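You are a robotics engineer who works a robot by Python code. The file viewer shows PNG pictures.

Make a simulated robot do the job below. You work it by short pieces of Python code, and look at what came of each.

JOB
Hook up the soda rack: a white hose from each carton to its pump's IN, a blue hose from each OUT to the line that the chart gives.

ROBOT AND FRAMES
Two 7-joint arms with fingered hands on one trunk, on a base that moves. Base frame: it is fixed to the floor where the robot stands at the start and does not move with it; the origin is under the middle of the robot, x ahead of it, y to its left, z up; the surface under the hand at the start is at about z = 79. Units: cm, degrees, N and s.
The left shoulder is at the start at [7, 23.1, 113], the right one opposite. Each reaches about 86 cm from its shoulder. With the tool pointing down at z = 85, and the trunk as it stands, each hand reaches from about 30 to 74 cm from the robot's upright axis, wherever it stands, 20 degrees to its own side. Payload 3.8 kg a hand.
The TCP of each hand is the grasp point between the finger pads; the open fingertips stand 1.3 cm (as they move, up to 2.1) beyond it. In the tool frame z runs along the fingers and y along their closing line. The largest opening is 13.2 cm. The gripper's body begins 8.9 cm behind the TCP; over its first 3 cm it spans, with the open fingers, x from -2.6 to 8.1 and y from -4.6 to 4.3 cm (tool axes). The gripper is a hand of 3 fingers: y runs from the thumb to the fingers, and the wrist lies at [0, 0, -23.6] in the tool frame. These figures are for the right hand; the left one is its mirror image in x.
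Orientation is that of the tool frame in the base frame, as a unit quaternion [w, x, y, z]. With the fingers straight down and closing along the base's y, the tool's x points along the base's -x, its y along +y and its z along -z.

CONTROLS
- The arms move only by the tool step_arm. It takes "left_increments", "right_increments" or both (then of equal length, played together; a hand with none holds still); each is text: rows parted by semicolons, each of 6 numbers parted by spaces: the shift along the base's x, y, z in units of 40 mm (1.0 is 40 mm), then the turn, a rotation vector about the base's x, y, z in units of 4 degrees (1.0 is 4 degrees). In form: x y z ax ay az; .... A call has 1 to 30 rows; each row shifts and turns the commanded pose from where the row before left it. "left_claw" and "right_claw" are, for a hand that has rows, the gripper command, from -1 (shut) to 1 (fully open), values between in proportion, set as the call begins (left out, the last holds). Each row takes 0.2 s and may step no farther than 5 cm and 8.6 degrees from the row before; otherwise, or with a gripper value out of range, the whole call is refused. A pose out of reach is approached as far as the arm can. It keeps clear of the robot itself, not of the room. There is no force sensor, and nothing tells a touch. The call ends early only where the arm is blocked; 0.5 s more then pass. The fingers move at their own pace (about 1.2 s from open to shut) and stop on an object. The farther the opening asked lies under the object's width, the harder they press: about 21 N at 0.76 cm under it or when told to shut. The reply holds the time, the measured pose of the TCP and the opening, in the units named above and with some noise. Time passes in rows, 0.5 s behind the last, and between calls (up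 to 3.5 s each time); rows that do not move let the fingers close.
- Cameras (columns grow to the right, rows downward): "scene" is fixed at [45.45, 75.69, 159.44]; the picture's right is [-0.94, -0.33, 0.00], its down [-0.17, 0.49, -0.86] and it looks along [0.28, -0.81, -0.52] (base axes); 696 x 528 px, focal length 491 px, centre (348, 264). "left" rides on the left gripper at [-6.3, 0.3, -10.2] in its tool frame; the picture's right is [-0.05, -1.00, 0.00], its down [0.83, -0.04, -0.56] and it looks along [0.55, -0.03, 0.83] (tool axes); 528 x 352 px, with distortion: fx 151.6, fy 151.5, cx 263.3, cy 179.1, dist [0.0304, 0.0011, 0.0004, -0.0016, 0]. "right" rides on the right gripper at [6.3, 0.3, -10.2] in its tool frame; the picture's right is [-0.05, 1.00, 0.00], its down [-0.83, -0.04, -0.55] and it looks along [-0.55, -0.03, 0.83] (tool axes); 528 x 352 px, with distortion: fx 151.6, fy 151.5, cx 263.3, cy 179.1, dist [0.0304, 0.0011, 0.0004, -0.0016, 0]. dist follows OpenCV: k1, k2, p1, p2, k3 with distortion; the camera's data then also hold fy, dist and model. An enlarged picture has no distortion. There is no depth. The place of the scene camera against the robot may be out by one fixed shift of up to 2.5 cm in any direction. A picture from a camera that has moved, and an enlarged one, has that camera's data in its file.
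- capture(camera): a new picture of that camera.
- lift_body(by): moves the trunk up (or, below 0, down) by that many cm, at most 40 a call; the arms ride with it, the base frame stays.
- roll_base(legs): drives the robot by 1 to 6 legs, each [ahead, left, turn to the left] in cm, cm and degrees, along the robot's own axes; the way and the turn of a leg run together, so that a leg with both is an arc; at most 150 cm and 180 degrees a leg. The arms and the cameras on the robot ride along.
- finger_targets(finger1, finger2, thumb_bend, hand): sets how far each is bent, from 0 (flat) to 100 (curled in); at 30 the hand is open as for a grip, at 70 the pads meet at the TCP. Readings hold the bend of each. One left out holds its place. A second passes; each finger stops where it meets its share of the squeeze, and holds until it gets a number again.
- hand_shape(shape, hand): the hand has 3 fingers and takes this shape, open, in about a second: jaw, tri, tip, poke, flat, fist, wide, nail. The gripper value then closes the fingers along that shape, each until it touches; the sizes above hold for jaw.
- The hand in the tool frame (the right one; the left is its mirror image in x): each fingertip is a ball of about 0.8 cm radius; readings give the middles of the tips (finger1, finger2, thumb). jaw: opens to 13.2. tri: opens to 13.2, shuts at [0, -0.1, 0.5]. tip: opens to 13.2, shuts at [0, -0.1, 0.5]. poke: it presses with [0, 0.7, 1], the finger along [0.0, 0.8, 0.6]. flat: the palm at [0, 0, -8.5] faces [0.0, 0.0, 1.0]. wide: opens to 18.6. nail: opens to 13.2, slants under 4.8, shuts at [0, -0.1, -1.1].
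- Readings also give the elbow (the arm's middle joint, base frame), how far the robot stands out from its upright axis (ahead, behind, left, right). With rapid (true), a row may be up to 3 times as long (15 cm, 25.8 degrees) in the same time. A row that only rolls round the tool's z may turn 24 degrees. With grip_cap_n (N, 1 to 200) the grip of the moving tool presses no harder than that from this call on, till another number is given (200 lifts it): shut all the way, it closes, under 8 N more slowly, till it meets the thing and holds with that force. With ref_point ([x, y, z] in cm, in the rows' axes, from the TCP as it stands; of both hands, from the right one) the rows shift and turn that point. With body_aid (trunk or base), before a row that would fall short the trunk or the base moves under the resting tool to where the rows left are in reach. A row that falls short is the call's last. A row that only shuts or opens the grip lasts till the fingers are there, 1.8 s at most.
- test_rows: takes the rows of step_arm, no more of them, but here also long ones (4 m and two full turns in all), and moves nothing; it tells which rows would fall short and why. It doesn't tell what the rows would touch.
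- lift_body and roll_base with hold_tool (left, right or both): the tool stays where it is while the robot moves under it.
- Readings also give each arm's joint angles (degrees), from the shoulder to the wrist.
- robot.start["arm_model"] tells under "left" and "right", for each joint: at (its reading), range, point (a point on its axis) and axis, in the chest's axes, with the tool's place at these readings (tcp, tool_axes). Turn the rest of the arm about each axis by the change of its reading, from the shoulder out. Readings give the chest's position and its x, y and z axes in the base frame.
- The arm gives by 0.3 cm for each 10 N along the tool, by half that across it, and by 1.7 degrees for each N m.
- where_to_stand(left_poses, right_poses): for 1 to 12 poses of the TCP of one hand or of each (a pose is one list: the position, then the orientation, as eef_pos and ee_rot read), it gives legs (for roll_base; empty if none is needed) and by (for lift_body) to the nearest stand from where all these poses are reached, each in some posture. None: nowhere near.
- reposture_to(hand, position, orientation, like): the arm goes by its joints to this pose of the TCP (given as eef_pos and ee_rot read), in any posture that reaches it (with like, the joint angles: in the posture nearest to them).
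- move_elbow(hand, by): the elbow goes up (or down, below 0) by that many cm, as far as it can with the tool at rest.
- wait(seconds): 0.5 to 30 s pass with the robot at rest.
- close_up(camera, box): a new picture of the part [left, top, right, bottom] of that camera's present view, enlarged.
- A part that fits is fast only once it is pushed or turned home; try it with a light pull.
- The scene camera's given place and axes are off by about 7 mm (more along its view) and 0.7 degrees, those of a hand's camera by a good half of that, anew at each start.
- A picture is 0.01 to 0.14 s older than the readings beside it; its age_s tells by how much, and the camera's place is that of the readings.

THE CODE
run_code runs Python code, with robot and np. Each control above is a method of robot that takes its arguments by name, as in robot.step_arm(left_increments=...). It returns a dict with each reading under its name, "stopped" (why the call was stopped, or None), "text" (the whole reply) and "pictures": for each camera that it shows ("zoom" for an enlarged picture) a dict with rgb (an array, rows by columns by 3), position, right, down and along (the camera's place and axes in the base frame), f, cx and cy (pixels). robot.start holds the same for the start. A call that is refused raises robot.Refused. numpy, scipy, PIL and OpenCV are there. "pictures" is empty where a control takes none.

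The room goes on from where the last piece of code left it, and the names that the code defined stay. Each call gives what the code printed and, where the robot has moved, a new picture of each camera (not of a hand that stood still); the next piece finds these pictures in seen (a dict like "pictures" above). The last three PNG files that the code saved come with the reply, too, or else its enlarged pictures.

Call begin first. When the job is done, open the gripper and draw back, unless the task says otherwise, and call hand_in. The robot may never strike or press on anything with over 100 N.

Request:
begin()

```text
The code runs in /workdir/runs/start0.
t: 0.0
left_eef_pos: [30.16, -3.15, 130.96]
left_ee_rot: [0.0, 0.0, 1.0, 0.0]
left_gripper_width: 13.19
left_shape: jaw
left_bend: [30.0, 30.0, 30.0]
left_fingertips: [[-1.16, 7.37, 0.51], [1.16, 7.38, 0.49], [0.02, -7.5, 0.29]]
left_joint angles: [168.0, 37.9, -77.8, 69.0, -37.6, 115.2, -7.7]
left_elbow: [25.04, 22.1, 140.02]
right_eef_pos: [33.56, -42.83, 98.74]
right_ee_rot: [0.002, 0.001, 1.0, 0.0]
right_gripper_width: 13.21
right_shape: jaw
right_bend: [30.0, 30.0, 30.0]
right_fingertips: [[1.16, 7.4, 0.46], [-1.2, 7.42, 0.5], [0.0, -7.5, 0.4]]
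right_joint angles: [49.1, 138.1, -33.7, 122.5, -51.9, 68.3, 104.8]
right_elbow: [5.5, -47.76, 131.87]
trunk travel left (down, up): [-40.4, 7.8]
robot x, y, heading: [0.11, -0.0, -0.0]
stands out: [39.0, 28.0, 29.7, 55.2]
chest position: [3.33, 0.01, 110.41]
chest axes: [[0.9182, 0.0, -0.3962], [0.0, 1.0, 0.0], [0.3962, 0.0, 0.9182]]
at 0 s; pictures: scene, right, left
```

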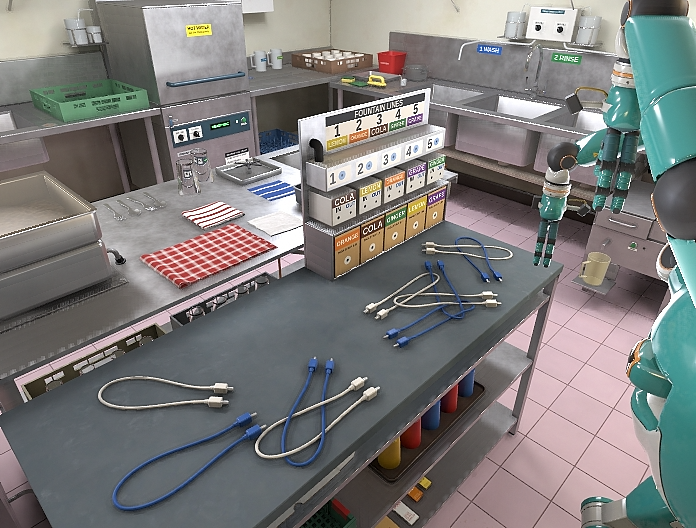

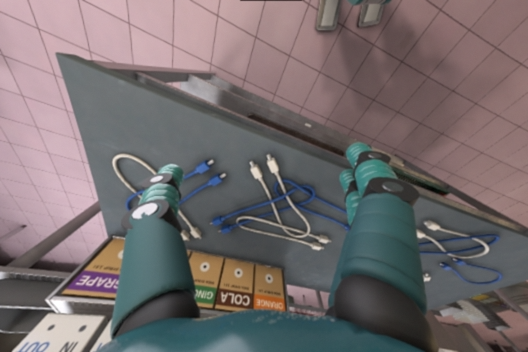

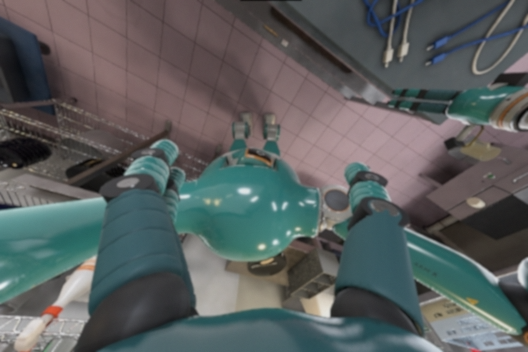

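```python
import json
print(robot.start.keys())
for k,v in robot.start['pictures'].items():
    print(k,{a:b for a,b in v.items() if a!='rgb'})
print(robot.start['arm_model'])
from PIL import Image
r=robot.close_up(camera='scene',box=[285,80,465,290])
Image.fromarray(r['pictures']['zoom']['rgb']).save('a.png')
print({a:b for a,b in r['pictures']['zoom'].items() if a!='rgb'}, r['pictures']['zoom']['rgb'].shape)
r=robot.close_up(camera='scene',box=[350,225,530,360])
Image.fromarray(r['pictures']['zoom']['rgb']).save('b.png')
r=robot.close_up(camera='scene',box=[90,330,400,520])
Image.fromarray(r['pictures']['zoom']['rgb']).save('c.png')
```

```text
dict_keys(['stopped', 'text', 't', 'left_eef_pos', 'left_ee_rot', 'left_gripper_width', 'left_shape', 'left_bend', 'left_fingertips', 'left_joint angles', 'left_elbow', 'right_eef_pos', 'right_ee_rot', 'right_gripper_width', 'right_shape', 'right_bend', 'right_fingertips', 'right_joint angles', 'right_elbow', 'trunk travel left (down, up)', 'robot x, y, heading', 'stands out', 'chest position', 'chest axes', 'pictures', 'arm_model'])
scene {'position': array([ 45.45,  75.69, 159.44]), 'right': array([-0.943 , -0.3327,  0.    ]), 'down': array([-0.1719,  0.4873, -0.8561]), 'along': array([ 0.2848, -0.8074, -0.5167]), 'f': 491.2, 'cx': 348.0, 'cy': 264.0, 'age_s': 0.026}
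right {'position': array([ 27.22, -42.52, 108.88]), 'right': array([5.230e-02, 9.986e-01, 2.000e-04]), 'down': array([ 0.8297, -0.0435,  0.5565]), 'along': array([ 0.5557, -0.0289, -0.8308]), 'f': 151.6, 'cx': 263.3, 'cy': 179.1, 'fy': 151.5, 'dist': array([ 0.0304,  0.0011,  0.0004, -0.0016,  0.    ]), 'model': 'radial', 'age_s': 0.028}
left {'position': array([ 36.66,  -2.74, 141.19]), 'right': array([ 5.240e-02, -9.986e-01,  8.000e-04]), 'down': array([-0.8306, -0.0431,  0.5553]), 'along': array([-0.5545, -0.0297, -0.8316]), 'f': 151.6, 'cx': 263.3, 'cy': 179.1, 'fy': 151.5, 'dist': array([ 0.0304,  0.0011,  0.0004, -0.0016,  0.    ]), 'model': 'radial', 'age_s': 0.04}
{'left': {'at': [168.0, 37.87, -77.78, 68.98, -37.63, 115.16, -7.72], 'range': [[-66.0, 170.0], [-23.0, 147.0], [-147.0, 147.0], [2.0, 144.0], [-164.0, 164.0], [-115.0, 115.0], [-172.0, 172.0]], 'point': [[2.0, 17.39, 0.0], [2.42, 23.1, 3.85], [4.31, 23.75, 13.32], [8.3, 22.34, 35.68], [8.44, 15.03, 42.47], [7.3, -3.11, 51.35], [9.48, -3.12, 46.3]], 'axis': [[0.0, -0.9553, -0.2955], [-0.9781, -0.0615, 0.1987], [-0.1946, -0.067, -0.9786], [0.9715, -0.1507, -0.1829], [0.0564, 0.8967, -0.4391], [0.91, 0.1348, 0.3922], [-0.3958, 0.0005, 0.9183]], 'slides': [False, False, False, False, False, False, False], 'tcp': [16.66, -3.12, 29.65], 'tool_axes': [[-0.9183, -0.0006, -0.3958], [-0.0003, 1.0, -0.0006], [0.3958, -0.0005, -0.9183]]}, 'right': {'at': [49.11, 138.12, -33.69, 122.55, -51.9, 68.26, 104.82], 'range': [[-66.0, 170.0], [-23.0, 147.0], [-147.0, 147.0], [2.0, 144.0], [-164.0, 164.0], [-115.0, 115.0], [-172.0, 172.0]], 'point': [[2.0, -17.39, 0.0], [3.54, -24.08, 0.67], [-0.22, -31.05, 6.23], [-6.31, -47.83, 20.36], [3.41, -47.65, 22.57], [23.07, -42.86, 22.92], [25.26, -42.85, 17.88]], 'axis': [[0.0,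 -0.9553, 0.2955], [-0.6547, -0.2234, -0.7222], [-0.3885, -0.72, 0.575], [-0.1764, 0.6706, 0.7206], [0.9714, 0.2369, 0.0174], [-0.234, 0.967, -0.1009], [0.3976, 0.0005, -0.9176]], 'slides': [False, False, False, False, False, False, False], 'tcp': [32.47, -42.84, 1.24], 'tool_axes': [[-0.9176, 0.001, -0.3976], [0.0008, 1.0, 0.0009], [0.3976, 0.0005, -0.9176]]}}
{'position': array([ 45.45,  75.69, 159.44]), 'right': array([-0.943 , -0.3327,  0.    ]), 'down': array([-0.1719,  0.4873, -0.8561]), 'along': array([ 0.2848, -0.8074, -0.5167]), 'f': 1235.1, 'cx': 280.1, 'cy': 462.6, 'age_s': 0.026} (528, 696, 3)
at 0 s; pictures: a.png, b.png, c.png
```

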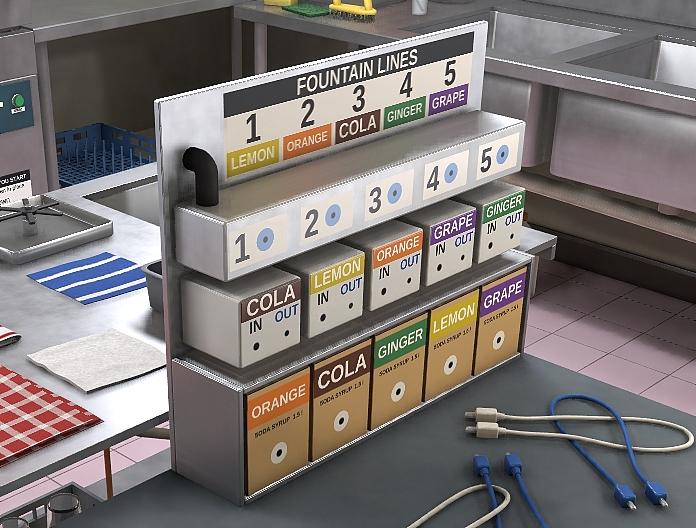

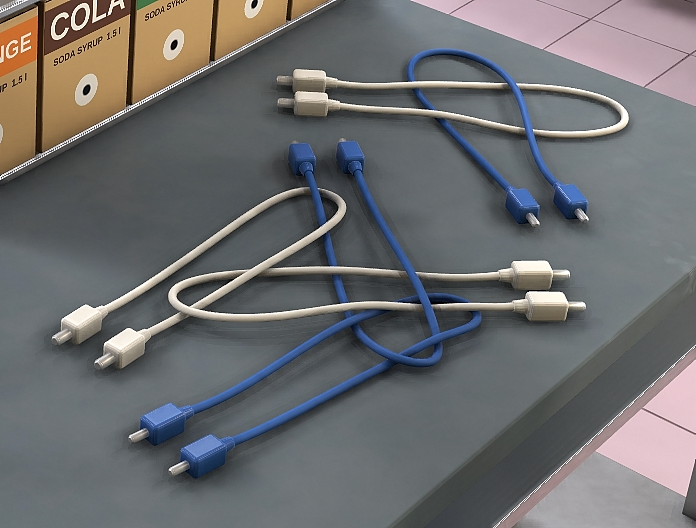

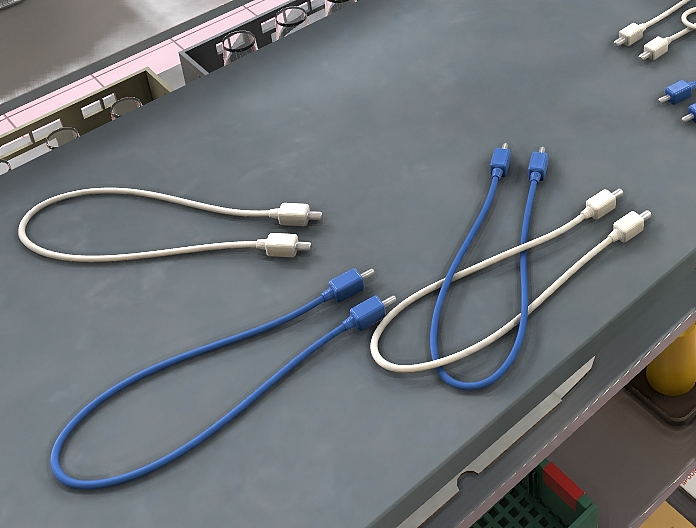

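```python
import time, cv2
from scipy.spatial.transform import Rotation as Rot
np.set_printoptions(precision=2,suppress=True,linewidth=150)
def ray(p,u,v):
    if p.get('dist') is not None:
        K=np.array([[p['f'],0,p['cx']],[0,p.get('fy',p['f']),p['cy']],[0,0,1.]])
        xy=cv2.undistortPointsIter(np.array([[[u,v]]],float),K,np.array(p['dist'],float),None,None,(3,100,1e-9))[0,0]
    else:
        xy=[(u-p['cx'])/p['f'],(v-p['cy'])/p.get('fy',p['f'])]
    d=np.array(p['right'])*xy[0]+np.array(p['down'])*xy[1]+np.array(p['along'])
    return np.array(p['position'],float),d/np.linalg.norm(d)
def onz(p,u,v,z):
    o,d=ray(p,u,v); return o+d*(z-o[2])/d[2]
def onplane(p,u,v,p0,n):
    o,d=ray(p,u,v); return o+d*np.dot(np.array(p0)-o,n)/np.dot(d,n)
def proj(p,P):
    P=np.atleast_2d(P)-np.array(p['position'])
    c=np.stack([P@p['right'],P@p['down'],P@p['along']],1)
    if p.get('dist') is not None:
        K=np.array([[p['f'],0,p['cx']],[0,p.get('fy',p['f']),p['cy']],[0,0,1.]])
        return cv2.projectPoints(c.reshape(-1,1,3),np.zeros(3),np.zeros(3),K,np.array(p['dist'],float))[0].reshape(-1,2)
    return np.stack([c[:,0]/c[:,2]*p['f']+p['cx'],c[:,1]/c[:,2]*p['f']+p['cy']],1)
def tri(obs):
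    A=np.zeros((3,3));b=np.zeros(3);R=[]
    for p,u,v in obs:
        o,d=ray(p,u,v);M=np.eye(3)-np.outer(d,d);A+=M;b+=M@o;R.append((M,o))
    X=np.linalg.solve(A,b)
    return X,[round(float(np.linalg.norm(M@(X-o))),2) for M,o in R]
S0=robot.start['pictures']['scene'];R0=robot.start['pictures']['right'];L0=robot.start['pictures']['left']
for n,uv in dict(rackFL=(333,279),rackBL=(305,266),rackFR=(444,221),benchFR=(562,263),benchFront=(265,527),benchFront2=(400,397),benchBack=(0,415),benchBack2=(300,270),w1=(222,388),w2=(218,402),b1=(245,419),b2=(255,431),b3=(312,365),b4=(330,366),w3=(358,383),w4=(371,394),w5=(370,308),w6=(382,314),b5=(391,333),b6=(402,342),w7=(487,296),w8=(491,304),b7=(428,265),b8=(440,265),w9=(431,245),w10=(431,252),b9=(485,277),b10=(498,276)).items():
    print(n,onz(S0,*uv,79.5))
print(tri([(S0,562,263),(R0,56,53)]))
print(tri([(S0,487,296),(R0,256,171)]))
print(tri([(S0,491,304),(R0,273,166)]))
```

```text
rackFL [ 90.86 -39.52  79.5 ]
rackBL [101.8  -43.61  79.5 ]
rackFR [ 66.36 -89.9   79.5 ]
benchFR [ 25.94 -72.3   79.5 ]
benchFront [74.32 35.5  79.5 ]
benchFront2 [60.23 -0.21 79.5 ]
benchBack [137.71  32.44  79.5 ]
benchBack2 [102.29 -40.91  79.5 ]
w1 [98.17 10.34 79.5 ]
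w2 [96.77 14.2  79.5 ]
b1 [88.96 16.37 79.5 ]
b2 [85.52 18.42 79.5 ]
b3 [82.21 -3.11 79.5 ]
b4 [78.1 -4.2 79.5]
w3 [70.17 -1.16 79.5 ]
w4 [66.44  1.05 79.5 ]
w5 [ 76.05 -29.21  79.5 ]
w6 [ 72.2  -27.68  79.5 ]
b5 [ 67.8  -20.71  79.5 ]
b6 [ 64.29 -18.21  79.5 ]
w7 [ 46.39 -45.77  79.5 ]
w8 [ 44.94 -42.17  79.5 ]
b7 [ 65.63 -57.01  79.5 ]
b8 [ 62.08 -58.26  79.5 ]
w9 [ 67.29 -70.19  79.5 ]
w10 [ 66.36 -65.48  79.5 ]
b9 [ 48.01 -55.82  79.5 ]
b10 [ 44.35 -57.7   79.5 ]
(array([ 24.8 , -72.05,  79.52]), [1.16, 1.16])
(array([ 45.72, -45.41,  79.14]), [0.84, 0.84])
(array([ 44.32, -41.44,  79.5 ]), [0.75, 0.75])
at 0 s; pictures: none, as the robot has not moved
```

```python
def show(r,h):
    print(r['stopped'],r[h+'_shape'],r[h+'_gripper_width'],r[h+'_bend'],r[h+'_fingertips'])
for sh in ['tri','tip','nail','jaw']:
    r=robot.hand_shape(shape=sh,hand='right');show(r,'right')
    for c in [-0.3,-0.65,-1]:
        r=robot.step_arm(right_increments='0 0 0 0 0 0',right_claw=c);show(r,'right')
        if c==-0.65:
            Image.fromarray(r['pictures']['right']['rgb'] if 'right' in r['pictures'] else robot.capture(camera='right')['pictures']['right']['rgb']).save(sh+'.png')
print(r['text'])
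im=np.vstack([np.hstack([np.array(Image.open(s+'.png')) for s in ss]) for ss in (['tri','tip'],['nail','jaw'])])
Image.fromarray(im).save('a.png')
```

```text
None tri 13.21 [30.0, 30.0, 30.0] [[1.16, 7.4, 0.46], [-1.2, 7.42, 0.5], [0.0, -7.5, 0.4]]
None tri 4.61 [56.0, 56.0, 56.0] [[1.14, 2.93, 0.52], [-1.15, 2.96, 0.48], [0.01, -3.26, 0.38]]
None tri 2.32 [64.0, 64.0, 63.0] [[1.25, 1.85, 0.48], [-1.22, 1.79, 0.48], [-0.01, -2.06, 0.41]]
None tri 0.02 [71.0, 71.0, 70.0] [[1.22, 0.63, 0.45], [-1.1, 0.61, 0.39], [-0.03, -0.37, 0.23]]
None tip 13.14 [32.0, 32.0, 32.0] [[1.14, 7.13, 0.61], [-1.19, 7.14, 0.65], [-0.03, -7.04, 0.54]]
None tip 4.55 [56.0, 56.0, 56.0] [[1.18, 2.97, 0.48], [-1.15, 3.04, 0.48], [-0.01, -3.2, 0.46]]
None tip 2.18 [64.0, 64.0, 63.0] [[1.26, 1.77, 0.54], [-1.2, 1.78, 0.44], [-0.02, -1.83, 0.42]]
None tip 0.0 [71.0, 71.0, 70.0] [[1.18, 0.48, 0.37], [-1.18, 0.55, 0.39], [0.03, -0.27, 0.28]]
None nail 12.16 [32.0, 32.0, 33.0] [[1.27, 6.98, 0.62], [-1.2, 6.99, 0.65], [-0.02, -6.82, 0.64]]
None nail 4.7 [61.0, 61.0, 43.0] [[1.19, 2.95, -1.14], [-1.2, 2.99, -1.13], [-0.05, -3.16, -0.97]]
None nail 2.33 [69.0, 69.0, 52.0] [[1.21, 1.87, -1.15], [-1.15, 1.99, -1.13], [0.05, -2.1, -1.2]]
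None nail 0.02 [76.0, 76.0, 87.0] [[1.19, 0.46, -1.11], [-1.17, 0.42, -1.08], [0.02, -0.67, -1.26]]
None jaw 13.1 [32.0, 32.0, 32.0] [[1.22, 7.17, 0.69], [-1.22, 7.1, 0.63], [-0.04, -7.08, 0.62]]
None jaw 4.69 [56.0, 56.0, 55.0] [[1.19, 3.08, 0.51], [-1.1, 3.04, 0.46], [-0.03, -3.29, 0.44]]
None jaw 2.25 [63.0, 63.0, 63.0] [[1.14, 1.92, 0.61], [-1.2, 1.84, 0.48], [0.06, -1.98, 0.48]]
None jaw 0.01 [72.0, 72.0, 72.0] [[1.26, 0.31, 0.46], [-1.21, 0.3, 0.44], [0.0, -0.07, 0.16]]
t: 24.6
left_eef_pos: [30.16, -3.15, 130.96]
left_ee_rot: [0.0, 0.0, 1.0, 0.0]
left_gripper_width: 13.19
left_shape: jaw
left_bend: [30.0, 30.0, 30.0]
left_fingertips: [[-1.16, 7.37, 0.51], [1.16, 7.38, 0.49], [0.02, -7.5, 0.29]]
left_joint angles: [168.0, 37.9, -77.8, 69.0, -37.6, 115.2, -7.7]
left_elbow: [25.04, 22.1, 140.02]
right_eef_pos: [33.56, -42.83, 98.74]
right_ee_rot: [0.002, 0.001, 1.0, 0.0]
right_gripper_width: 0.01
right_shape: jaw
right_bend: [72.0, 72.0, 72.0]
right_fingertips: [[1.26, 0.31, 0.46], [-1.21, 0.3, 0.44], [0.0, -0.07, 0.16]]
right_joint angles: [49.1, 138.1, -33.7, 122.5, -51.9, 68.3, 104.8]
right_elbow: [5.5, -47.76, 131.87]
right joints allow a turn about the tool's z of: [70.0, -290.0]
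trunk travel left (down, up): [-40.4, 7.8]
robot x, y, heading: [0.11, -0.0, -0.0]
stands out: [39.0, 28.0, 29.7, 55.2]
chest position: [3.33, 0.01, 110.41]
chest axes: [[0.9182, 0.0, -0.3962], [0.0, 1.0, 0.0], [0.3962, 0.0, 0.9182]]
at 25 s; pictures: scene, right, nail.png, jaw.png, a.png
```

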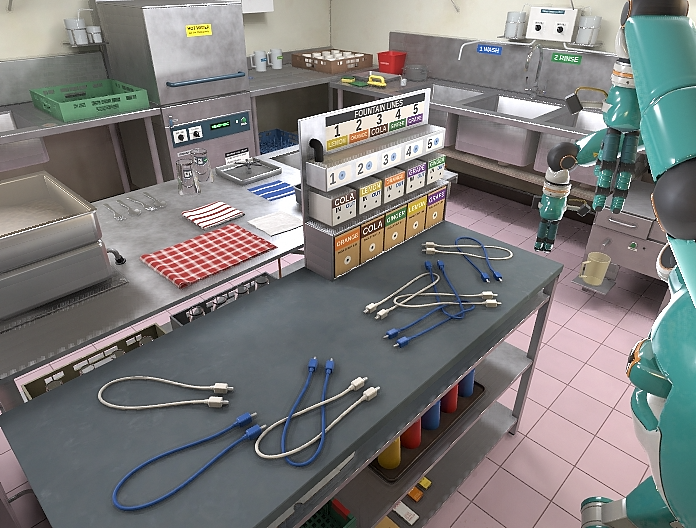

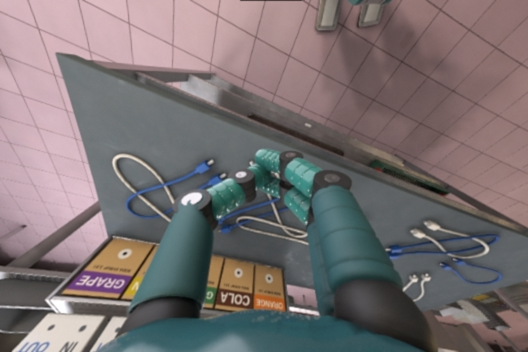

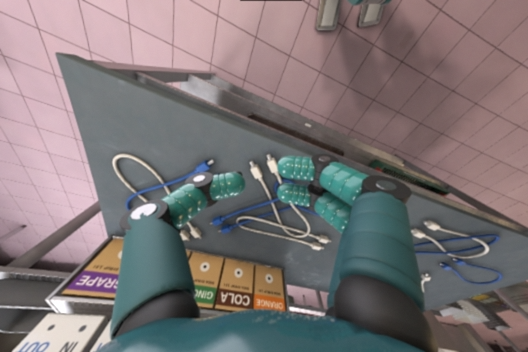

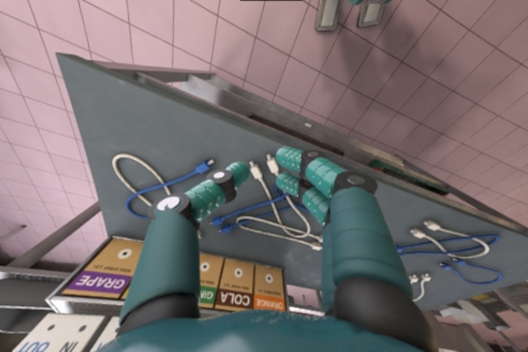

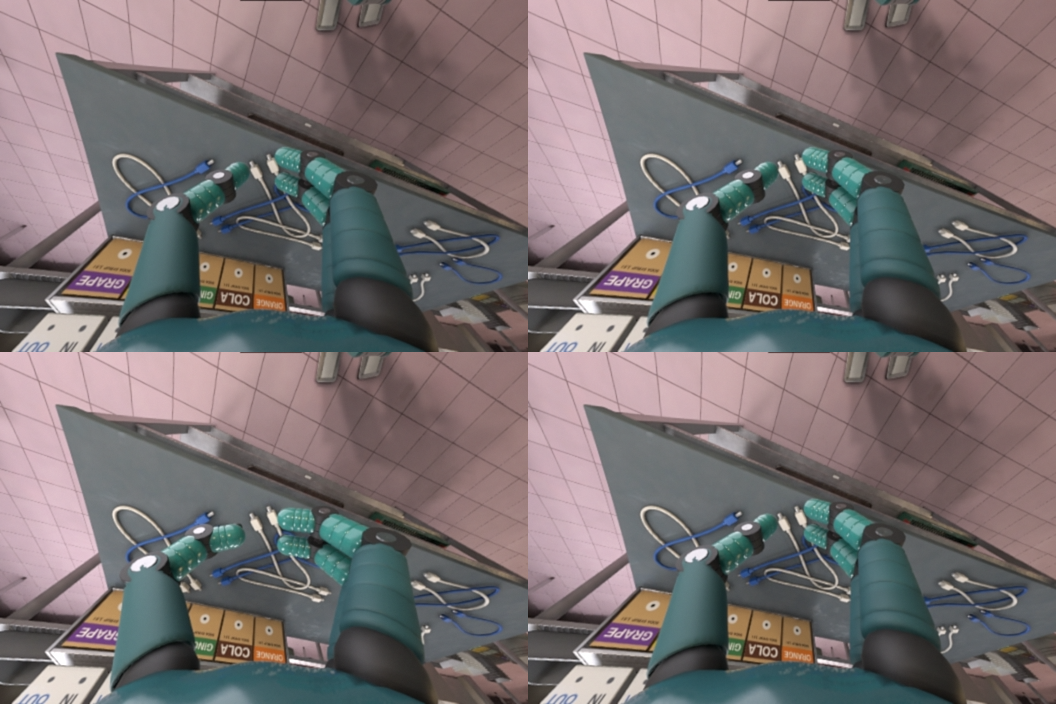

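```python
print('mug',tri([(S0,597,268),(L0,478,148)]))
for uv in [(242,113),(271,113),(242,140),(271,140)]: print('foot',onz(L0,*uv,3))
for uv in [(325,30),(372,28)]: print('footR',onz(R0,*uv,3))
def zoom(cam,box,name=None):
    r=robot.close_up(camera=cam,box=[float(b) for b in box]);p=r['pictures']['zoom']
    if name: Image.fromarray(p['rgb']).save(name)
    return p
Z1=zoom('scene',[190,365,276,445],'a.png')
Z2=zoom('scene',[295,345,395,420],'b.png')
Z3=zoom('scene',[325,180,440,280],'c.png')
for z in (Z1,Z2,Z3): print(z['f'],z['cx'],z['cy'])
```

```text
mug (array([  -2.1 , -164.6 ,   29.88]), [0.57, 0.57])
foot [10.68 13.76  3.  ]
foot [ 12.01 -10.7    3.  ]
foot [-12.69  14.44   3.  ]
foot [-11.24 -12.57   3.  ]
footR [ 10.47 -10.78   3.  ]
footR [11.45 12.01  3.  ]
3242.2 1107.0 -666.6
3419.1 368.9 -560.8
2593.8 165.8 443.5
at 25 s; pictures: a.png, b.png, c.png
```

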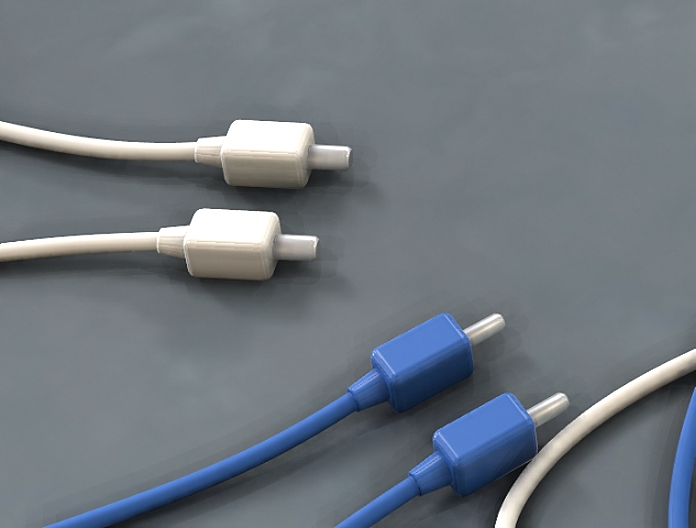

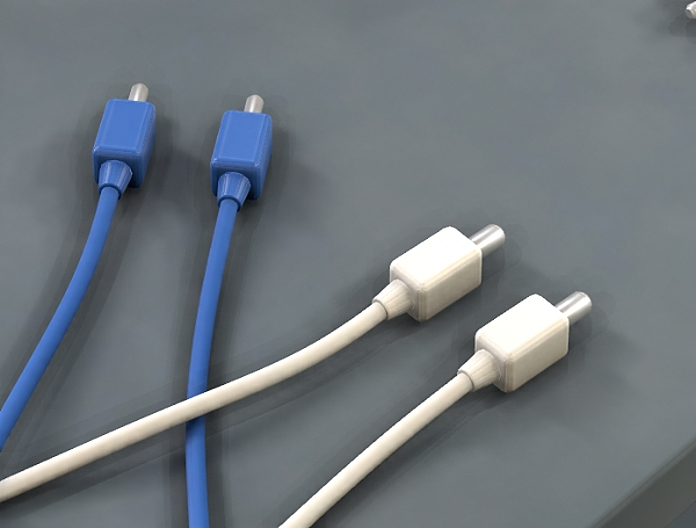

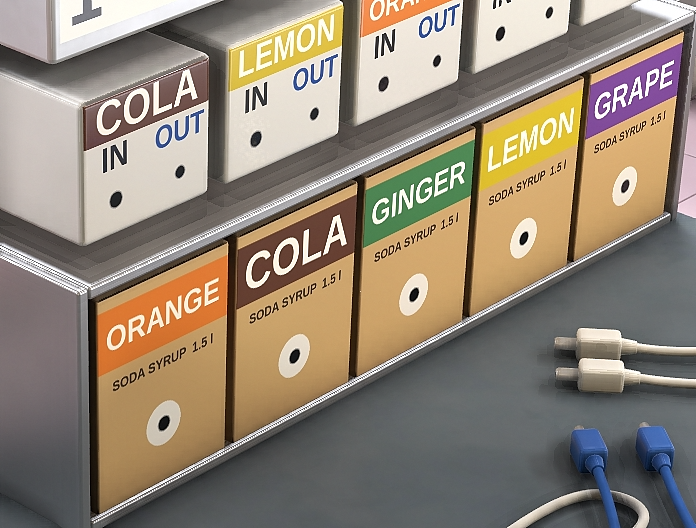

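```python
from scipy.optimize import least_squares
AM=robot.start['arm_model']
ST={k:v for k,v in robot.start.items() if k not in('pictures','arm_model')}
def upd(r):
    for k,v in r.items():
        if k!='pictures': ST[k]=v
    return r
upd(r)
def q2R(q): return Rot.from_quat([q[1],q[2],q[3],q[0]]).as_matrix()
def R2q(R):
    q=Rot.from_matrix(R).as_quat(); return [float(q[3]),float(q[0]),float(q[1]),float(q[2])]
def pose(h): return np.array(ST[h+'_eef_pos'],float),q2R(ST[h+'_ee_rot'])
def fk(h,q,chest=None,full=False):
    m=AM[h];R=np.eye(3);t=np.zeros(3);pts=[]
    for i in range(7):
        a=np.array(m['axis'][i]);a=a/np.linalg.norm(a);p=np.array(m['point'][i])
        pts.append(R@p+t)
        Ri=Rot.from_rotvec(a*np.radians(q[i]-m['at'][i])).as_matrix()
        t=t+R@(p-Ri@p);R=R@Ri
    P=R@np.array(m['tcp'])+t;Rt=R@np.array(m['tool_axes']).T
    cp,cR=chest if chest is not None else (np.array(ST['chest position']),np.array(ST['chest axes']).T)
    if full: return cR@P+cp,cR@Rt,np.array([cR@p+cp for p in pts])
    return cR@P+cp,cR@Rt
for h in('left','right'):
    P,R,pts=fk(h,ST[h+'_joint angles'],full=True);print(P,R.round(2),pts,ST[h+'_elbow'])
def iks(h,P,R,chest=None,n=30,seed=0):
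    rg=np.array(AM[h]['range']);rs=np.random.RandomState(seed);out=[]
    mid=rg.mean(1);hw=(rg[:,1]-rg[:,0])/2
    def f(q):
        p,r=fk(h,q,chest)
        return np.r_[p-P,Rot.from_matrix(r@R.T).as_rotvec()*30,0.05*((q-mid)/hw)**3]
    for i in range(n):
        s=least_squares(f,rs.uniform(rg[:,0],rg[:,1]),bounds=(rg[:,0],rg[:,1]),max_nfev=60)
        if np.linalg.norm(s.fun[:6])<0.2 and not any(np.abs(s.x-o).max()<20 for o in out): out.append(s.x)
    return sorted(out,key=lambda q:np.sum(((q-mid)/hw)**6))
TH=np.radians(-25.0)
U=np.array([np.cos(TH),np.sin(TH),0]);V=np.array([-np.sin(TH),np.cos(TH),0]);W=np.array([0,0,1.])
def B(u,v,z): return U*u+V*v+W*z
def uvz(P): P=np.array(P); return np.stack([P@U,P@V,P[...,2]],-1)
def gripR(h,a,p,up=W):
    # plug axis a, tool pitched p deg from the axis, camera on the hose side
    a=np.array(a,float);a/=np.linalg.norm(a);up=np.array(up,float);up=up-a*(up@a);up/=np.linalg.norm(up)
    p=np.radians(p);z=a*np.cos(p)-up*np.sin(p);c=-(a*np.sin(p)+up*np.cos(p))
    x=c if h=='right' else -c
    return np.stack([x,np.cross(z,x),z],1)
cR0=np.array(ST['chest axes']).T;Rz=Rot.from_rotvec([0,0,TH]).as_matrix()
ch=(B(33+3.3,-27,110.4),Rz@cR0)
for h in('right','left'):
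  for P in [B(96,-27,85),B(96,-48,112),B(96,-6,112),B(70,-30,81)]:
    print(h,uvz(P));
    for q in iks(h,P,gripR(h,U,70),ch,n=10)[:3]: print('   ',q.round(0),uvz(fk(h,q,ch,True)[2][3]))
```

```text
[ 30.37  -3.08 131.03] [[-1. -0. -0.]
 [-0.  1.  0.]
 [ 0.  0. -1.]] [[  5.17  17.4  109.62]
 [  7.08  23.11 112.99]
 [ 12.56  23.77 120.93]
 [ 25.09  22.37 139.88]
 [ 27.91  15.06 146.06]
 [ 30.39  -3.08 154.67]
 [ 30.39  -3.09 149.17]] [25.04, 22.1, 140.02]
[ 33.64 -42.85  98.68] [[-1.  0.  0.]
 [ 0.  1.  0.]
 [-0.  0. -1.]] [[  5.17 -17.38 109.62]
 [  6.85 -24.07 109.62]
 [  5.6  -31.04 116.22]
 [  5.61 -47.83 131.6 ]
 [ 15.41 -47.65 129.78]
 [ 33.61 -42.87 122.31]
 [ 33.62 -42.86 116.82]] [5.5, -47.76, 131.87]
right [ 96. -27.  85.]
    [ 94.  26. -54.  75.  52. -92. -29.] [ 72.12 -51.93 102.44]
    [ 102.   31.  -67.   75. -117.   84.  156.] [ 72.91 -52.87 106.64]
    [  79.   -9.    3.   74.  -12. -107.  -69.] [ 64.37 -37.98  92.4 ]
right [ 96. -48. 112.]
    [135.  64. -85.  77. -80.  89. 132.] [ 65.36 -65.94 126.19]
    [ 115.   58.  -50.   77.   80. -106.  -48.] [ 68.75 -65.19 119.  ]
    [ 137.   -9.   89.   77.  -84. -102. -128.] [ 66.53 -32.41 120.29]
right [ 96.  -6. 112.]
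right [ 70. -30.  81.]
    [100.  39. -83. 133.  58. -94.  26.] [ 72.15 -57.89 106.63]
    [ 124.   38. -106.  133. -116.   71. -142.] [ 72.42 -53.53 118.4 ]
left [ 96. -27.  85.]
    [ 94.  26. -54.  75.  52. -92. -29.] [ 72.11  -2.07 102.45]
    [ 102.   31.  -67.   75. -117.   84.  156.] [ 72.9   -1.13 106.65]
    [  79.  -10.    3.   74.  -13. -107.  -70.] [ 64.29 -16.18  92.42]
left [ 96. -48. 112.]
left [ 96.  -6. 112.]
    [135.  64. -85.  77. -80.  89. 132.] [ 65.34  11.93 126.21]
    [ 118.   59.  -54.   77.   83. -104.  -47.] [ 68.3   11.49 119.94]
    [ 137.   -9.   89.   77.  -84. -102. -128.] [ 66.59 -21.53 120.16]
left [ 70. -30.  81.]
    [ 120.   29.  -98.  123. -113.   78. -144.] [ 73.07  -4.93 115.14]
at 25 s; pictures: none, as the robot has not moved
```

```python
r=upd(robot.roll_base(legs=[[0,0,-25],[22,-25,0]]))
print(r['text'])
```

```text
t: 29.0
left_eef_pos: [35.87, -47.72, 131.14]
left_ee_rot: [0.0, 0.216, 0.976, 0.001]
left_gripper_width: 13.19
left_shape: jaw
left_bend: [30.0, 30.0, 30.0]
left_fingertips: [[-1.16, 7.37, 0.51], [1.16, 7.38, 0.49], [0.02, -7.5, 0.29]]
left_joint angles: [168.0, 37.9, -77.8, 69.0, -37.6, 115.2, -7.7]
left_elbow: [42.01, -22.24, 139.96]
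right_eef_pos: [22.08, -84.98, 98.58]
right_ee_rot: [0.0, 0.217, 0.976, 0.0]
right_gripper_width: 0.01
right_shape: jaw
right_bend: [72.0, 72.0, 72.0]
right_fingertips: [[1.26, 0.31, 0.46], [-1.21, 0.3, 0.44], [0.06, -0.04, 0.05]]
right_joint angles: [49.1, 138.1, -33.7, 122.5, -51.9, 68.3, 104.8]
right_elbow: [-5.19, -77.57, 131.6]
trunk travel left (down, up): [-40.4, 7.8]
robot x, y, heading: [9.74, -32.07, -25.0]
stands out: [39.0, 28.0, 29.7, 55.3]
chest position: [12.69, -33.41, 110.49]
chest axes: [[0.8326, -0.3868, -0.3965], [0.4215, 0.9068, 0.0004], [0.3594, -0.1674, 0.918]]
at 29 s; pictures: scene, right, left
```

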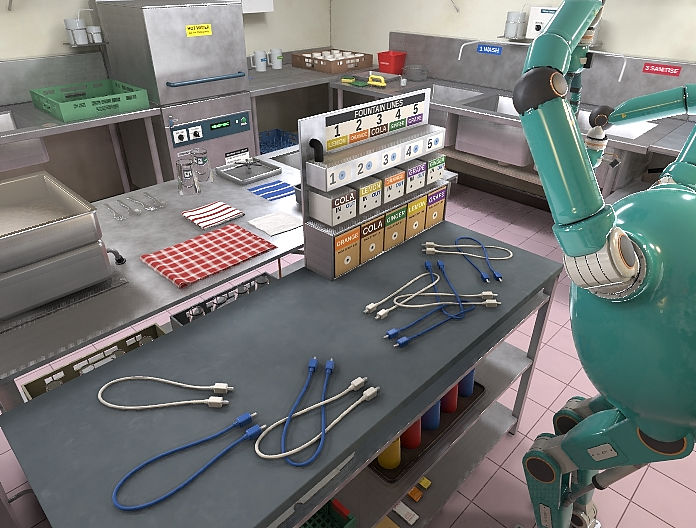

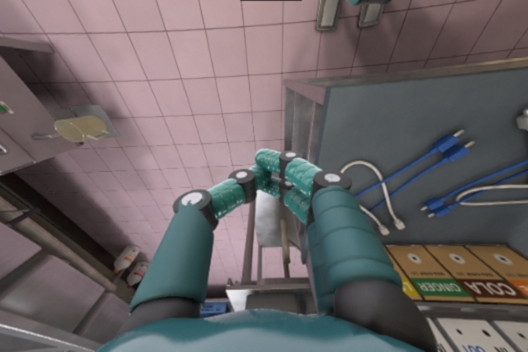

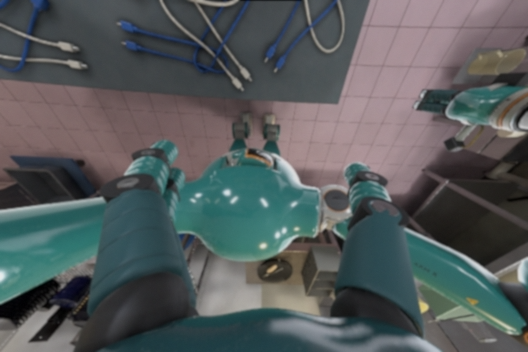

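```python
def rowsto(P0,R0_,P1,R1,step=3.0,rstep=7.0,nmin=1):
    dP=np.array(P1)-P0;rv=np.degrees(Rot.from_matrix(R1@R0_.T).as_rotvec())
    n=int(max(nmin,np.ceil(np.linalg.norm(dP)/step-1e-6),np.ceil(np.linalg.norm(rv)/rstep-1e-6)))
    return [np.r_[dP/n/4,rv/n/4]]*n
def txt(rows): return '; '.join(' '.join('%.5f'%x for x in r) for r in rows)
def play(h,rows,claw=None,**kw):
    for i in range(0,len(rows),30):
        a={h+'_increments':txt(rows[i:i+30])}
        if claw is not None: a[h+'_claw']=float(claw)
        r=upd(robot.step_arm(**a,**kw))
        if r['stopped']: print('STOPPED',r['stopped']);break
    return r
def move(h,P=None,R=None,step=3.0,rstep=7.0,claw=None,**kw):
    P0,R0_=pose(h)
    P=P0 if P is None else np.array(P,float);R=R0_ if R is None else R
    r=play(h,rowsto(P0,R0_,P,R,step,rstep),claw,**kw)
    P1,R1=pose(h);e=np.linalg.norm(P1-P);er=np.degrees(Rot.from_matrix(R1@R.T).magnitude())
    if e>0.3 or er>1.5: print('move err',h,uvz(P1-P),round(er,1))
    return r
def info(h):
    P,R=pose(h);print(h,'uvz',uvz(P),'z',uvz(R[:,2]),'w',ST[h+'_gripper_width'],'q',ST[h+'_joint angles'],'elb',uvz(ST[h+'_elbow']))
def repost(h,P,R,like=None):
    a=dict(hand=h,position=[float(x) for x in P],orientation=R2q(R))
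    if like is not None: a['like']=[float(x) for x in like]
    r=upd(robot.reposture_to(**a))
    if r['stopped']: print('STOPPED',r['stopped'])
    info(h);return r
def cap(c): return robot.capture(camera=c)['pictures'][c]
for h,P in (('right',B(72,-45,104)),('left',B(72,-8,108))):
    R=gripR(h,U,65)
    for q in iks(h,P,R,n=12): print(h,q.round(0),uvz(fk(h,q,full=True)[2][3]))
```

```text
right [123.  82. -74. 123.  90. -85. -19.] [ 49.53 -72.   122.43]
right [-25. 138.  68. 114. 100. -69. -25.] [ 44.61 -69.13 128.38]
right [121.  81. -72. 123. -90.  86. 161.] [ 49.7  -72.05 122.  ]
right [-17. 141.  57. 115. -76.  64. 154.] [ 43.63 -68.08 130.34]
right [170. -23. 134. 123.  85.  70.  30.] [ 42.73 -22.22 127.4 ]
left [117.  73. -58. 118.  91. -97. -17.] [ 53.18  19.3  120.99]
left [-24. 143.  73. 109. 105. -75. -25.] [ 45.58  16.98 129.72]
left [132.  76. -77. 118. -85.  88. 162.] [ 50.83  19.44 125.31]
left [-19. 144.  67. 109. -73.  72. 154.] [ 44.82  16.44 130.89]
at 29 s; pictures: none, as the robot has not moved
```

```python
try:
    repost('right',B(68,-50,108),gripR('right',U,65),[123,82,-74,123,90,-85,-19])
except robot.Refused as e: print(e)
try:
    repost('left',B(70,-4,110),gripR('left',U,65),[117,73,-58,118,91,-97,-17])
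except robot.Refused as e: print(e)
print(ST['text'])
```

```text
right uvz [ 67.97 -50.14 107.96] z [ 0.42 -0.   -0.91] w 0.01 q [119.4, 92.7, -63.2, 127.5, 97.6, -90.0, -25.9] elb [ 44.05 -75.37 122.42]
left uvz [ 70.04  -4.03 110.03] z [ 0.42 -0.   -0.91] w 13.19 q [116.4, 80.2, -53.4, 120.6, 95.4, -99.0, -21.5] elb [ 49.79  22.26 121.15]
t: 39.1
left_eef_pos: [61.78, -33.25, 110.03]
left_ee_rot: [0.049, 0.953, -0.213, 0.211]
left_gripper_width: 13.19
left_shape: jaw
left_bend: [30.0, 30.0, 30.0]
left_fingertips: [[-1.16, 7.37, 0.51], [1.16, 7.38, 0.49], [0.02, -7.5, 0.29]]
left_joint angles: [116.4, 80.2, -53.4, 120.6, 95.4, -99.0, -21.5]
left_elbow: [54.53, -0.87, 121.15]
right_eef_pos: [40.44, -74.12, 107.95]
right_ee_rot: [0.213, 0.211, 0.953, -0.049]
right_gripper_width: 0.01
right_shape: jaw
right_bend: [72.0, 72.0, 72.0]
right_fingertips: [[1.26, 0.31, 0.46], [-1.21, 0.3, 0.44], [0.06, -0.04, 0.05]]
right_joint angles: [122.4, 93.1, -65.6, 127.2, 98.2, -89.8, -26.1]
right_elbow: [7.66, -87.12, 122.47]
trunk travel left (down, up): [-40.4, 7.8]
robot x, y, heading: [9.74, -32.08, -25.0]
stands out: [50.0, 28.0, 53.9, 57.3]
chest position: [12.7, -33.39, 110.42]
chest axes: [[0.8318, -0.3866, -0.3983], [0.4215, 0.9068, 0.0], [0.3611, -0.1679, 0.9173]]
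at 39 s; pictures: scene, right, left
```

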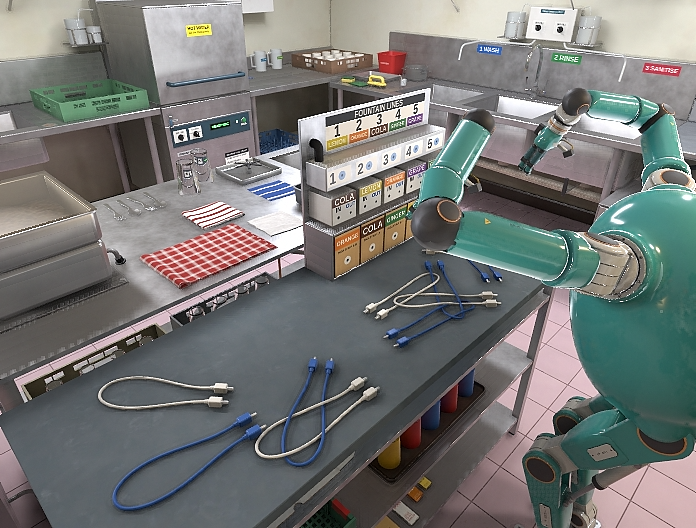

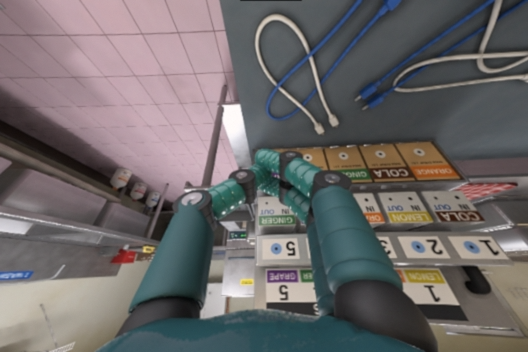

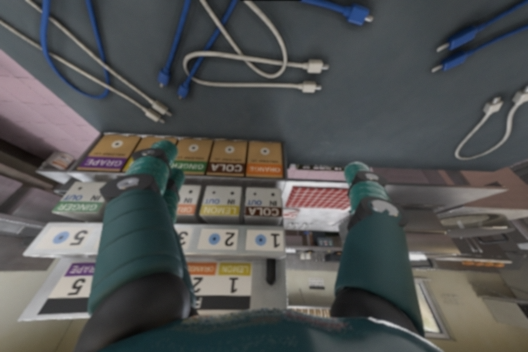

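```python
SZ=dict(S0);SZ.update(f=1235.1,cx=280.1,cy=462.6)
pix={'C':[(279,452),(342,420),(399,391),(452,364),(501,339)],'I':[(256,347),(324,317),(384,289),(440,265),(491,242)],'O':[(285,333),(349,305),(408,279),(461,255),(510,233)],'L':[(265,239),(333,215),(394,193),(451,172),(502,154)]}
Lp=seen['left'];Rp=seen['right']
for k,i,uv in [('C',0,(264,150)),('C',1,(229,150)),('C',2,(194,149)),('C',4,(117,145)),('L',0,(261,240)),('L',1,(215,239)),('L',4,(62,238))]:
    X,e=tri([(SZ,*pix[k][i]),(Lp,*uv)]);print(k,i,uvz(X),e)
for k,i,uv,uv2 in [('C',0,(264,150),(419,153)),('C',1,(229,150),(381,154)),('C',2,(194,149),(344,156)),('L',0,(261,240),(469,245)),('L',1,(215,239),(421,245)),('L',4,(62,238),(276,248))]:
    X,e=tri([(Rp,*uv2),(Lp,*uv)]);print(k,i,uvz(X),e)
def campose(h):
    P,R=pose(h);s=1 if h=='right' else -1
    return P,R
print({a:b for a,b in Rp.items() if a!='rgb'})
for h,p in (('right',Rp),('left',Lp)):
    P,R=pose(h);print(R.T@(p['position']-P),(R.T@np.stack([p['right'],p['down'],p['along']],1)).round(4).tolist())
z=zoom('left',[180,130,300,260],'a.png');print({a:b for a,b in z.items() if a!='rgb'},z['rgb'].shape)
z=zoom('left',[230,130,290,170],'b.png');print({a:b for a,b in z.items() if a!='rgb'},z['rgb'].shape)
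z=zoom('right',[400,130,500,260],'c.png');print({a:b for a,b in z.items() if a!='rgb'},z['rgb'].shape)
```

```text
C 0 [98.11 -3.28 83.3 ] [0.8, 0.8]
C 1 [ 98.46 -14.73  83.31] [0.49, 0.49]
C 2 [ 98.65 -26.03  83.26] [0.33, 0.33]
C 4 [100.86 -52.08  81.32] [0.25, 0.25]
L 0 [100.94  -3.36 110.  ] [0.17, 0.17]
L 1 [101.27 -14.89 109.87] [0.02, 0.02]
L 4 [101.66 -49.56 109.73] [0.56, 0.56]
C 0 [96.45 -3.35 83.94] [0.16, 0.16]
C 1 [ 96.53 -14.33  84.05] [0.24, 0.24]
C 2 [ 96.9  -25.27  83.95] [0.31, 0.31]
L 0 [100.06  -3.31 109.62] [0.35, 0.35]
L 1 [ 99.16 -14.34 109.81] [0.39, 0.39]
L 4 [ 99.89 -48.32 109.94] [0.34, 0.34]
{'position': array([ 31.49, -69.55, 114.59]), 'right': array([0.46, 0.89, 0.02]), 'down': array([ 0.45, -0.25,  0.86]), 'along': array([ 0.76, -0.39, -0.52]), 'f': 151.6, 'cx': 263.3, 'cy': 179.1, 'fy': 151.5, 'dist': array([ 0.03,  0.  ,  0.  , -0.  ,  0.  ]), 'model': 'radial', 'age_s': 0.014}
[  6.25   0.33 -10.29] [[-0.0497, -0.832, -0.5525], [0.9988, -0.0419, -0.0268], [-0.0008, -0.5532, 0.8331]]
[ -6.31   0.34 -10.18] [[-0.0509, 0.8296, 0.5561], [-0.9987, -0.0421, -0.0289], [-0.0005, -0.5568, 0.8306]]
{'position': array([ 52.58, -29.26, 116.59]), 'right': array([ 0.38,  0.92, -0.02]), 'down': array([ 0.49, -0.18,  0.86]), 'along': array([ 0.79, -0.34, -0.52]), 'f': 416.1, 'cx': 326.6, 'cy': 134.2, 'age_s': 0.025} (354, 528, 3)
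{'position': array([ 52.58, -29.26, 116.59]), 'right': array([ 0.38,  0.92, -0.02]), 'down': array([ 0.49, -0.18,  0.86]), 'along': array([ 0.79, -0.34, -0.52]), 'f': 1337.2, 'cx': 292.6, 'cy': 433.0, 'age_s': 0.025} (354, 528, 3)
{'position': array([ 31.49, -69.55, 114.59]), 'right': array([0.46, 0.89, 0.02]), 'down': array([ 0.45, -0.25,  0.86]), 'along': array([ 0.76, -0.39, -0.52]), 'f': 424.6, 'cx': -190.9, 'cy': 134.2, 'age_s': 0.014} (354, 528, 3)
at 39 s; pictures: a.png, b.png, c.png
```

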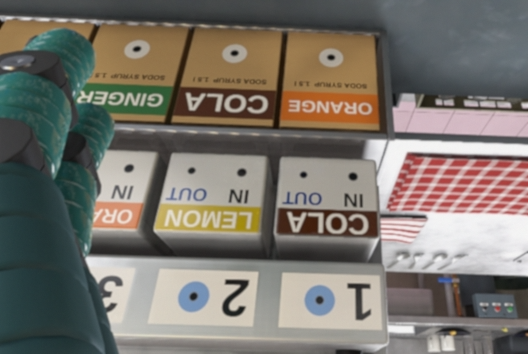

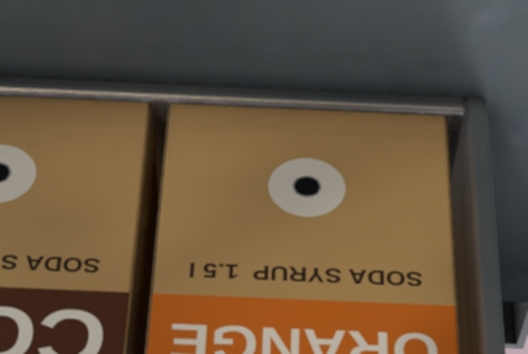

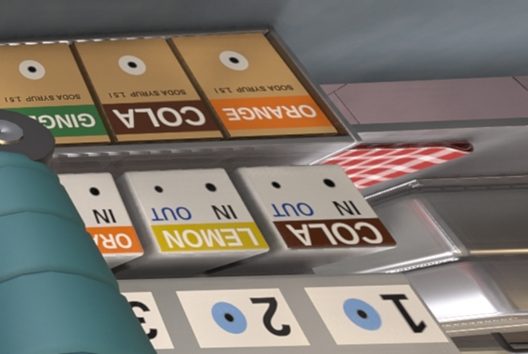

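```python
NOM={'right':(np.array([6.3,0.3,-10.2]),np.array([[-0.0523,-0.8303,-0.5548],[0.9986,-0.0435,-0.0291],[0,-0.5556,0.8315]])),
     'left':(np.array([-6.3,0.3,-10.2]),np.array([[-0.0523,0.8303,0.5548],[-0.9986,-0.0435,-0.0291],[0,-0.5556,0.8315]]))}
CAL={'right':np.zeros(6),'left':np.zeros(6),'scene':np.zeros(6)}
def fix(p,cam,cal=None):
    cal=CAL[cam] if cal is None else cal
    q=dict(p);raw=p.get('raw',(np.array(p['position'],float),np.stack([p['right'],p['down'],p['along']],1)))
    o,A=raw;q['raw']=raw;q['cam']=cam
    A2=A@Rot.from_rotvec(np.radians(cal[3:])).as_matrix()
    q['position']=o+A@cal[:3];q['right'],q['down'],q['along']=A2.T
    return q
def camnow(cam):
    if cam=='scene': return fix(S0,'scene')
    P,R=pose(cam);o,A=NOM[cam];A=R@A
    p=dict(position=P+R@o,right=A[:,0],down=A[:,1],along=A[:,2],f=151.6,fy=151.5,cx=263.3,cy=179.1,dist=np.array([0.0304,0.0011,0.0004,-0.0016,0]))
    return fix(p,cam)
def zoompts(cam,pts,minw=40):
    p=camnow(cam);Wd,Hd=(696,528) if cam=='scene' else (528,352)
    if ((np.array(pts)-p['position'])@p['along']).min()<0.5: return None
    uv=proj(p,pts);lo=uv.min(0);hi=uv.max(0);c=(lo+hi)/2;hw=np.maximum((hi-lo)/2,[minw/2,minw/3])
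    lo=np.maximum(c-hw,0);hi=np.minimum(c+hw,[Wd,Hd])
    if (hi-lo).min()<12: return None
    return fix(zoom(cam,[*lo,*hi]),cam)
def rect(p,c,a,b,ha,hb,res):
    # picture of the plane c+a*x+b*y ; columns along a, rows along b
    xs=np.arange(-round(ha*res),round(ha*res)+1)/res;ys=np.arange(-round(hb*res),round(hb*res)+1)/res
    X,Y=np.meshgrid(xs,ys);P=c+X[...,None]*a+Y[...,None]*b
    uv=proj(p,P.reshape(-1,3)).reshape(X.shape+(2,)).astype(np.float32)
    return cv2.remap(p['rgb'],uv[...,0]-PO,uv[...,1]-PO,cv2.INTER_LINEAR),xs,ys
PO=0.5
def ortho(cam,c,a,b,ha,hb,res):
    p=zoompts(cam,[c+a*i*ha+b*j*hb for i in(-1,0,1) for j in(-1,0,1)])
    if p is None: return None,None,None,None
    return (*rect(p,c,a,b,ha,hb,res),p)
SOCK={}
for i in range(5):
    v=-3.3-11.1*i
    SOCK['C%d'%i]=B(96.8+0.25*i,v,84.0);SOCK['L%d'%i]=B(99.6+0.1*i,v,109.8)
for i in range(5):
    for k in 'IO':
        X=onplane(SZ,*pix[k][i],B(101,0,0),U);Y=onplane(SZ,*pix['L'][i],B(101,0,0),U)
        SOCK[k+str(i)]=SOCK['L%d'%i]+X-Y
for k in sorted(SOCK): print(k,uvz(SOCK[k]))
t0=time.time()
im,xs,ys,p=ortho('left',B(99.7,-20,100),-V,-W,25,20,15);Image.fromarray(im).save('a.png');print(time.time()-t0)
```

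```text
C0 [96.8 -3.3 84. ]
C1 [ 97.05 -14.4   84.  ]
C2 [ 97.3 -25.5  84. ]
C3 [ 97.55 -36.6   84.  ]
C4 [ 97.8 -47.7  84. ]
I0 [99.6  -1.73 97.17]
I1 [ 99.7 -13.2  97.3]
I2 [ 99.8  -24.45  97.58]
I3 [ 99.9  -35.68  97.5 ]
I4 [100.   -47.05  97.7 ]
L0 [ 99.6  -3.3 109.8]
L1 [ 99.7 -14.4 109.8]
L2 [ 99.8 -25.5 109.8]
L3 [ 99.9 -36.6 109.8]
L4 [100.  -47.7 109.8]
O0 [99.6  -6.5  97.34]
O1 [ 99.7  -17.72  97.44]
O2 [ 99.8  -29.2   97.51]
O3 [ 99.9  -40.19  97.62]
O4 [100.   -51.47  97.81]
1.6402089595794678
at 39 s; pictures: a.png
```

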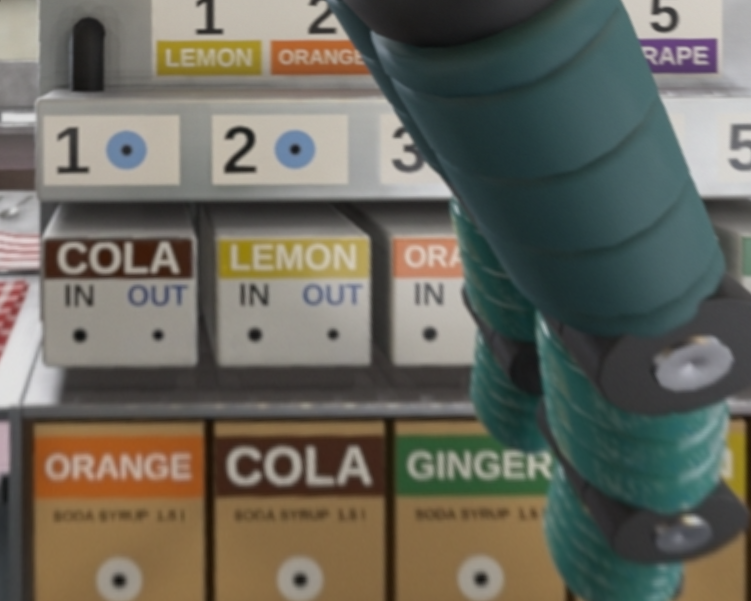

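```python
for i in range(5):
    SOCK['I%d'%i]=SOCK['L%d'%i]+B(0,3.1,-12.2);SOCK['O%d'%i]=SOCK['L%d'%i]+B(0,-2.1,-12.2)
def findhole(p,k,srch=1.2):
    c=SOCK[k];res=30;h=srch+0.9
    uv=proj(p,[c+V*i*h+W*j*h for i in(-1,1) for j in(-1,1)]);H,Wd=p['rgb'].shape[:2]
    uc=proj(p,c)[0]
    if not(8<uc[0]<Wd-8 and 8<uc[1]<H-8): return None
    im,xs,ys=rect(p,c,-V,-W,h,h,res);g=im.astype(float).max(2)
    r0=0.48 if k[0] in 'CI' else 0.38
    yy,xx=np.mgrid[-27:28,-27:28]/res;rr=np.hypot(xx,yy)
    T=(rr>r0).astype(np.float32);M=(rr<0.9).astype(np.float32)
    s=cv2.matchTemplate(g.astype(np.float32),T,cv2.TM_CCOEFF_NORMED,mask=M);s[~np.isfinite(s)]=0
    j,i=np.unravel_index(s.argmax(),s.shape)
    if s.max()<0.8: return None
    pa=g[j:j+55,i:i+55];ring=pa[(rr>r0+0.25)&(rr<0.9)];bg=np.median(ring);lo=pa[rr<0.2].mean()
    if bg<70 or lo>0.6*bg or ring.std()>0.13*bg: return None
    w=np.clip((bg*0.85-pa)/(bg*0.85-lo),0,1)*(rr<r0+0.3)
    x=xs[i+27]+(w*xx).sum()/w.sum();y=ys[j+27]+(w*yy).sum()/w.sum()
    X=c-V*x-W*y
    return proj(p,X)[0],X
OBS=[]
def collect(cam,cols=range(5),rows='CIOL',srch=1.2):
    n=[]
    for i in cols:
        ks=[k+str(i) for k in rows]
        p=zoompts(cam,[SOCK[k]+V*a*2.5+W*b*2.5 for k in ks for a in(-1,1) for b in(-1,1)])
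        if p is None: continue
        for k in ks:
            f=findhole(p,k,srch)
            if f is not None:
                OBS.append((cam,{a:b for a,b in p.items() if a!='rgb'},k,f[0],ST['t']));n.append(k)
    print(cam,n)
def yawv(d): d=np.radians(d); return U*np.cos(d)+V*np.sin(d)
def rollup(a,d): return Rot.from_rotvec(np.array(a)*np.radians(d)).apply(W)
collect('left')
move('left',B(66,12,110))
move('right',claw=1,P=B(68,-48,108))
for P,yw,p,ro in [(B(68,-48,108),0,65,0),(B(80,-40,100),0,50,0),(B(82,-50,100),30,45,0),(B(80,-30,96),-20,60,20)]:
    move('right',P,gripR('right',yawv(yw),p,rollup(yawv(yw),ro)));info('right');collect('right')
```

```text
left ['C0', 'I0', 'O0', 'L0', 'C1', 'I1', 'O1', 'L1', 'C2', 'I2', 'C4', 'L4']
right uvz [ 67.94 -48.05 108.02] z [ 0.42  0.   -0.91] w 13.16 q [123.1, 89.4, -65.2, 127.4, 98.1, -90.9, -21.7] elb [ 45.78 -74.26 123.  ]
right ['C0', 'L0', 'C2', 'O2', 'C3', 'I3', 'O3', 'L3', 'C4', 'I4', 'O4', 'L4']
right uvz [ 80.1  -39.84  99.97] z [ 0.64 -0.01 -0.77] w 13.06 q [113.8, 68.8, -74.8, 119.9, 63.3, -80.4, -9.1] elb [ 55.06 -67.76 118.05]
right ['C0', 'L0', 'C1', 'C2', 'O2', 'C3', 'I3', 'O3', 'L3', 'C4', 'I4', 'O4', 'L4']
move err right [-0.32  0.05 -0.02] 0.5
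right uvz [ 81.68 -49.95  99.98] z [ 0.61  0.36 -0.7 ] w 13.06 q [101.2, 94.2, -72.4, 114.2, 87.6, -42.4, -69.5] elb [ 43.94 -76.89 118.05]
right ['C1', 'C2', 'L2', 'C3', 'I3', 'O3', 'L3', 'C4', 'I4', 'O4', 'L4']
right uvz [ 80.19 -29.97  96.05] z [ 0.57  0.11 -0.81] w 13.06 q [112.2, 54.5, -74.2, 111.5, 63.4, -78.5, 21.5] elb [ 59.74 -61.53 115.46]
right ['C0', 'I0', 'O0', 'C1', 'I1', 'L1', 'C2', 'O2', 'C3', 'I3', 'O3', 'L3', 'C4']
at 47 s; pictures: scene, right, left, 066_zoom.png, 067_zoom.png, 068_zoom.png
```

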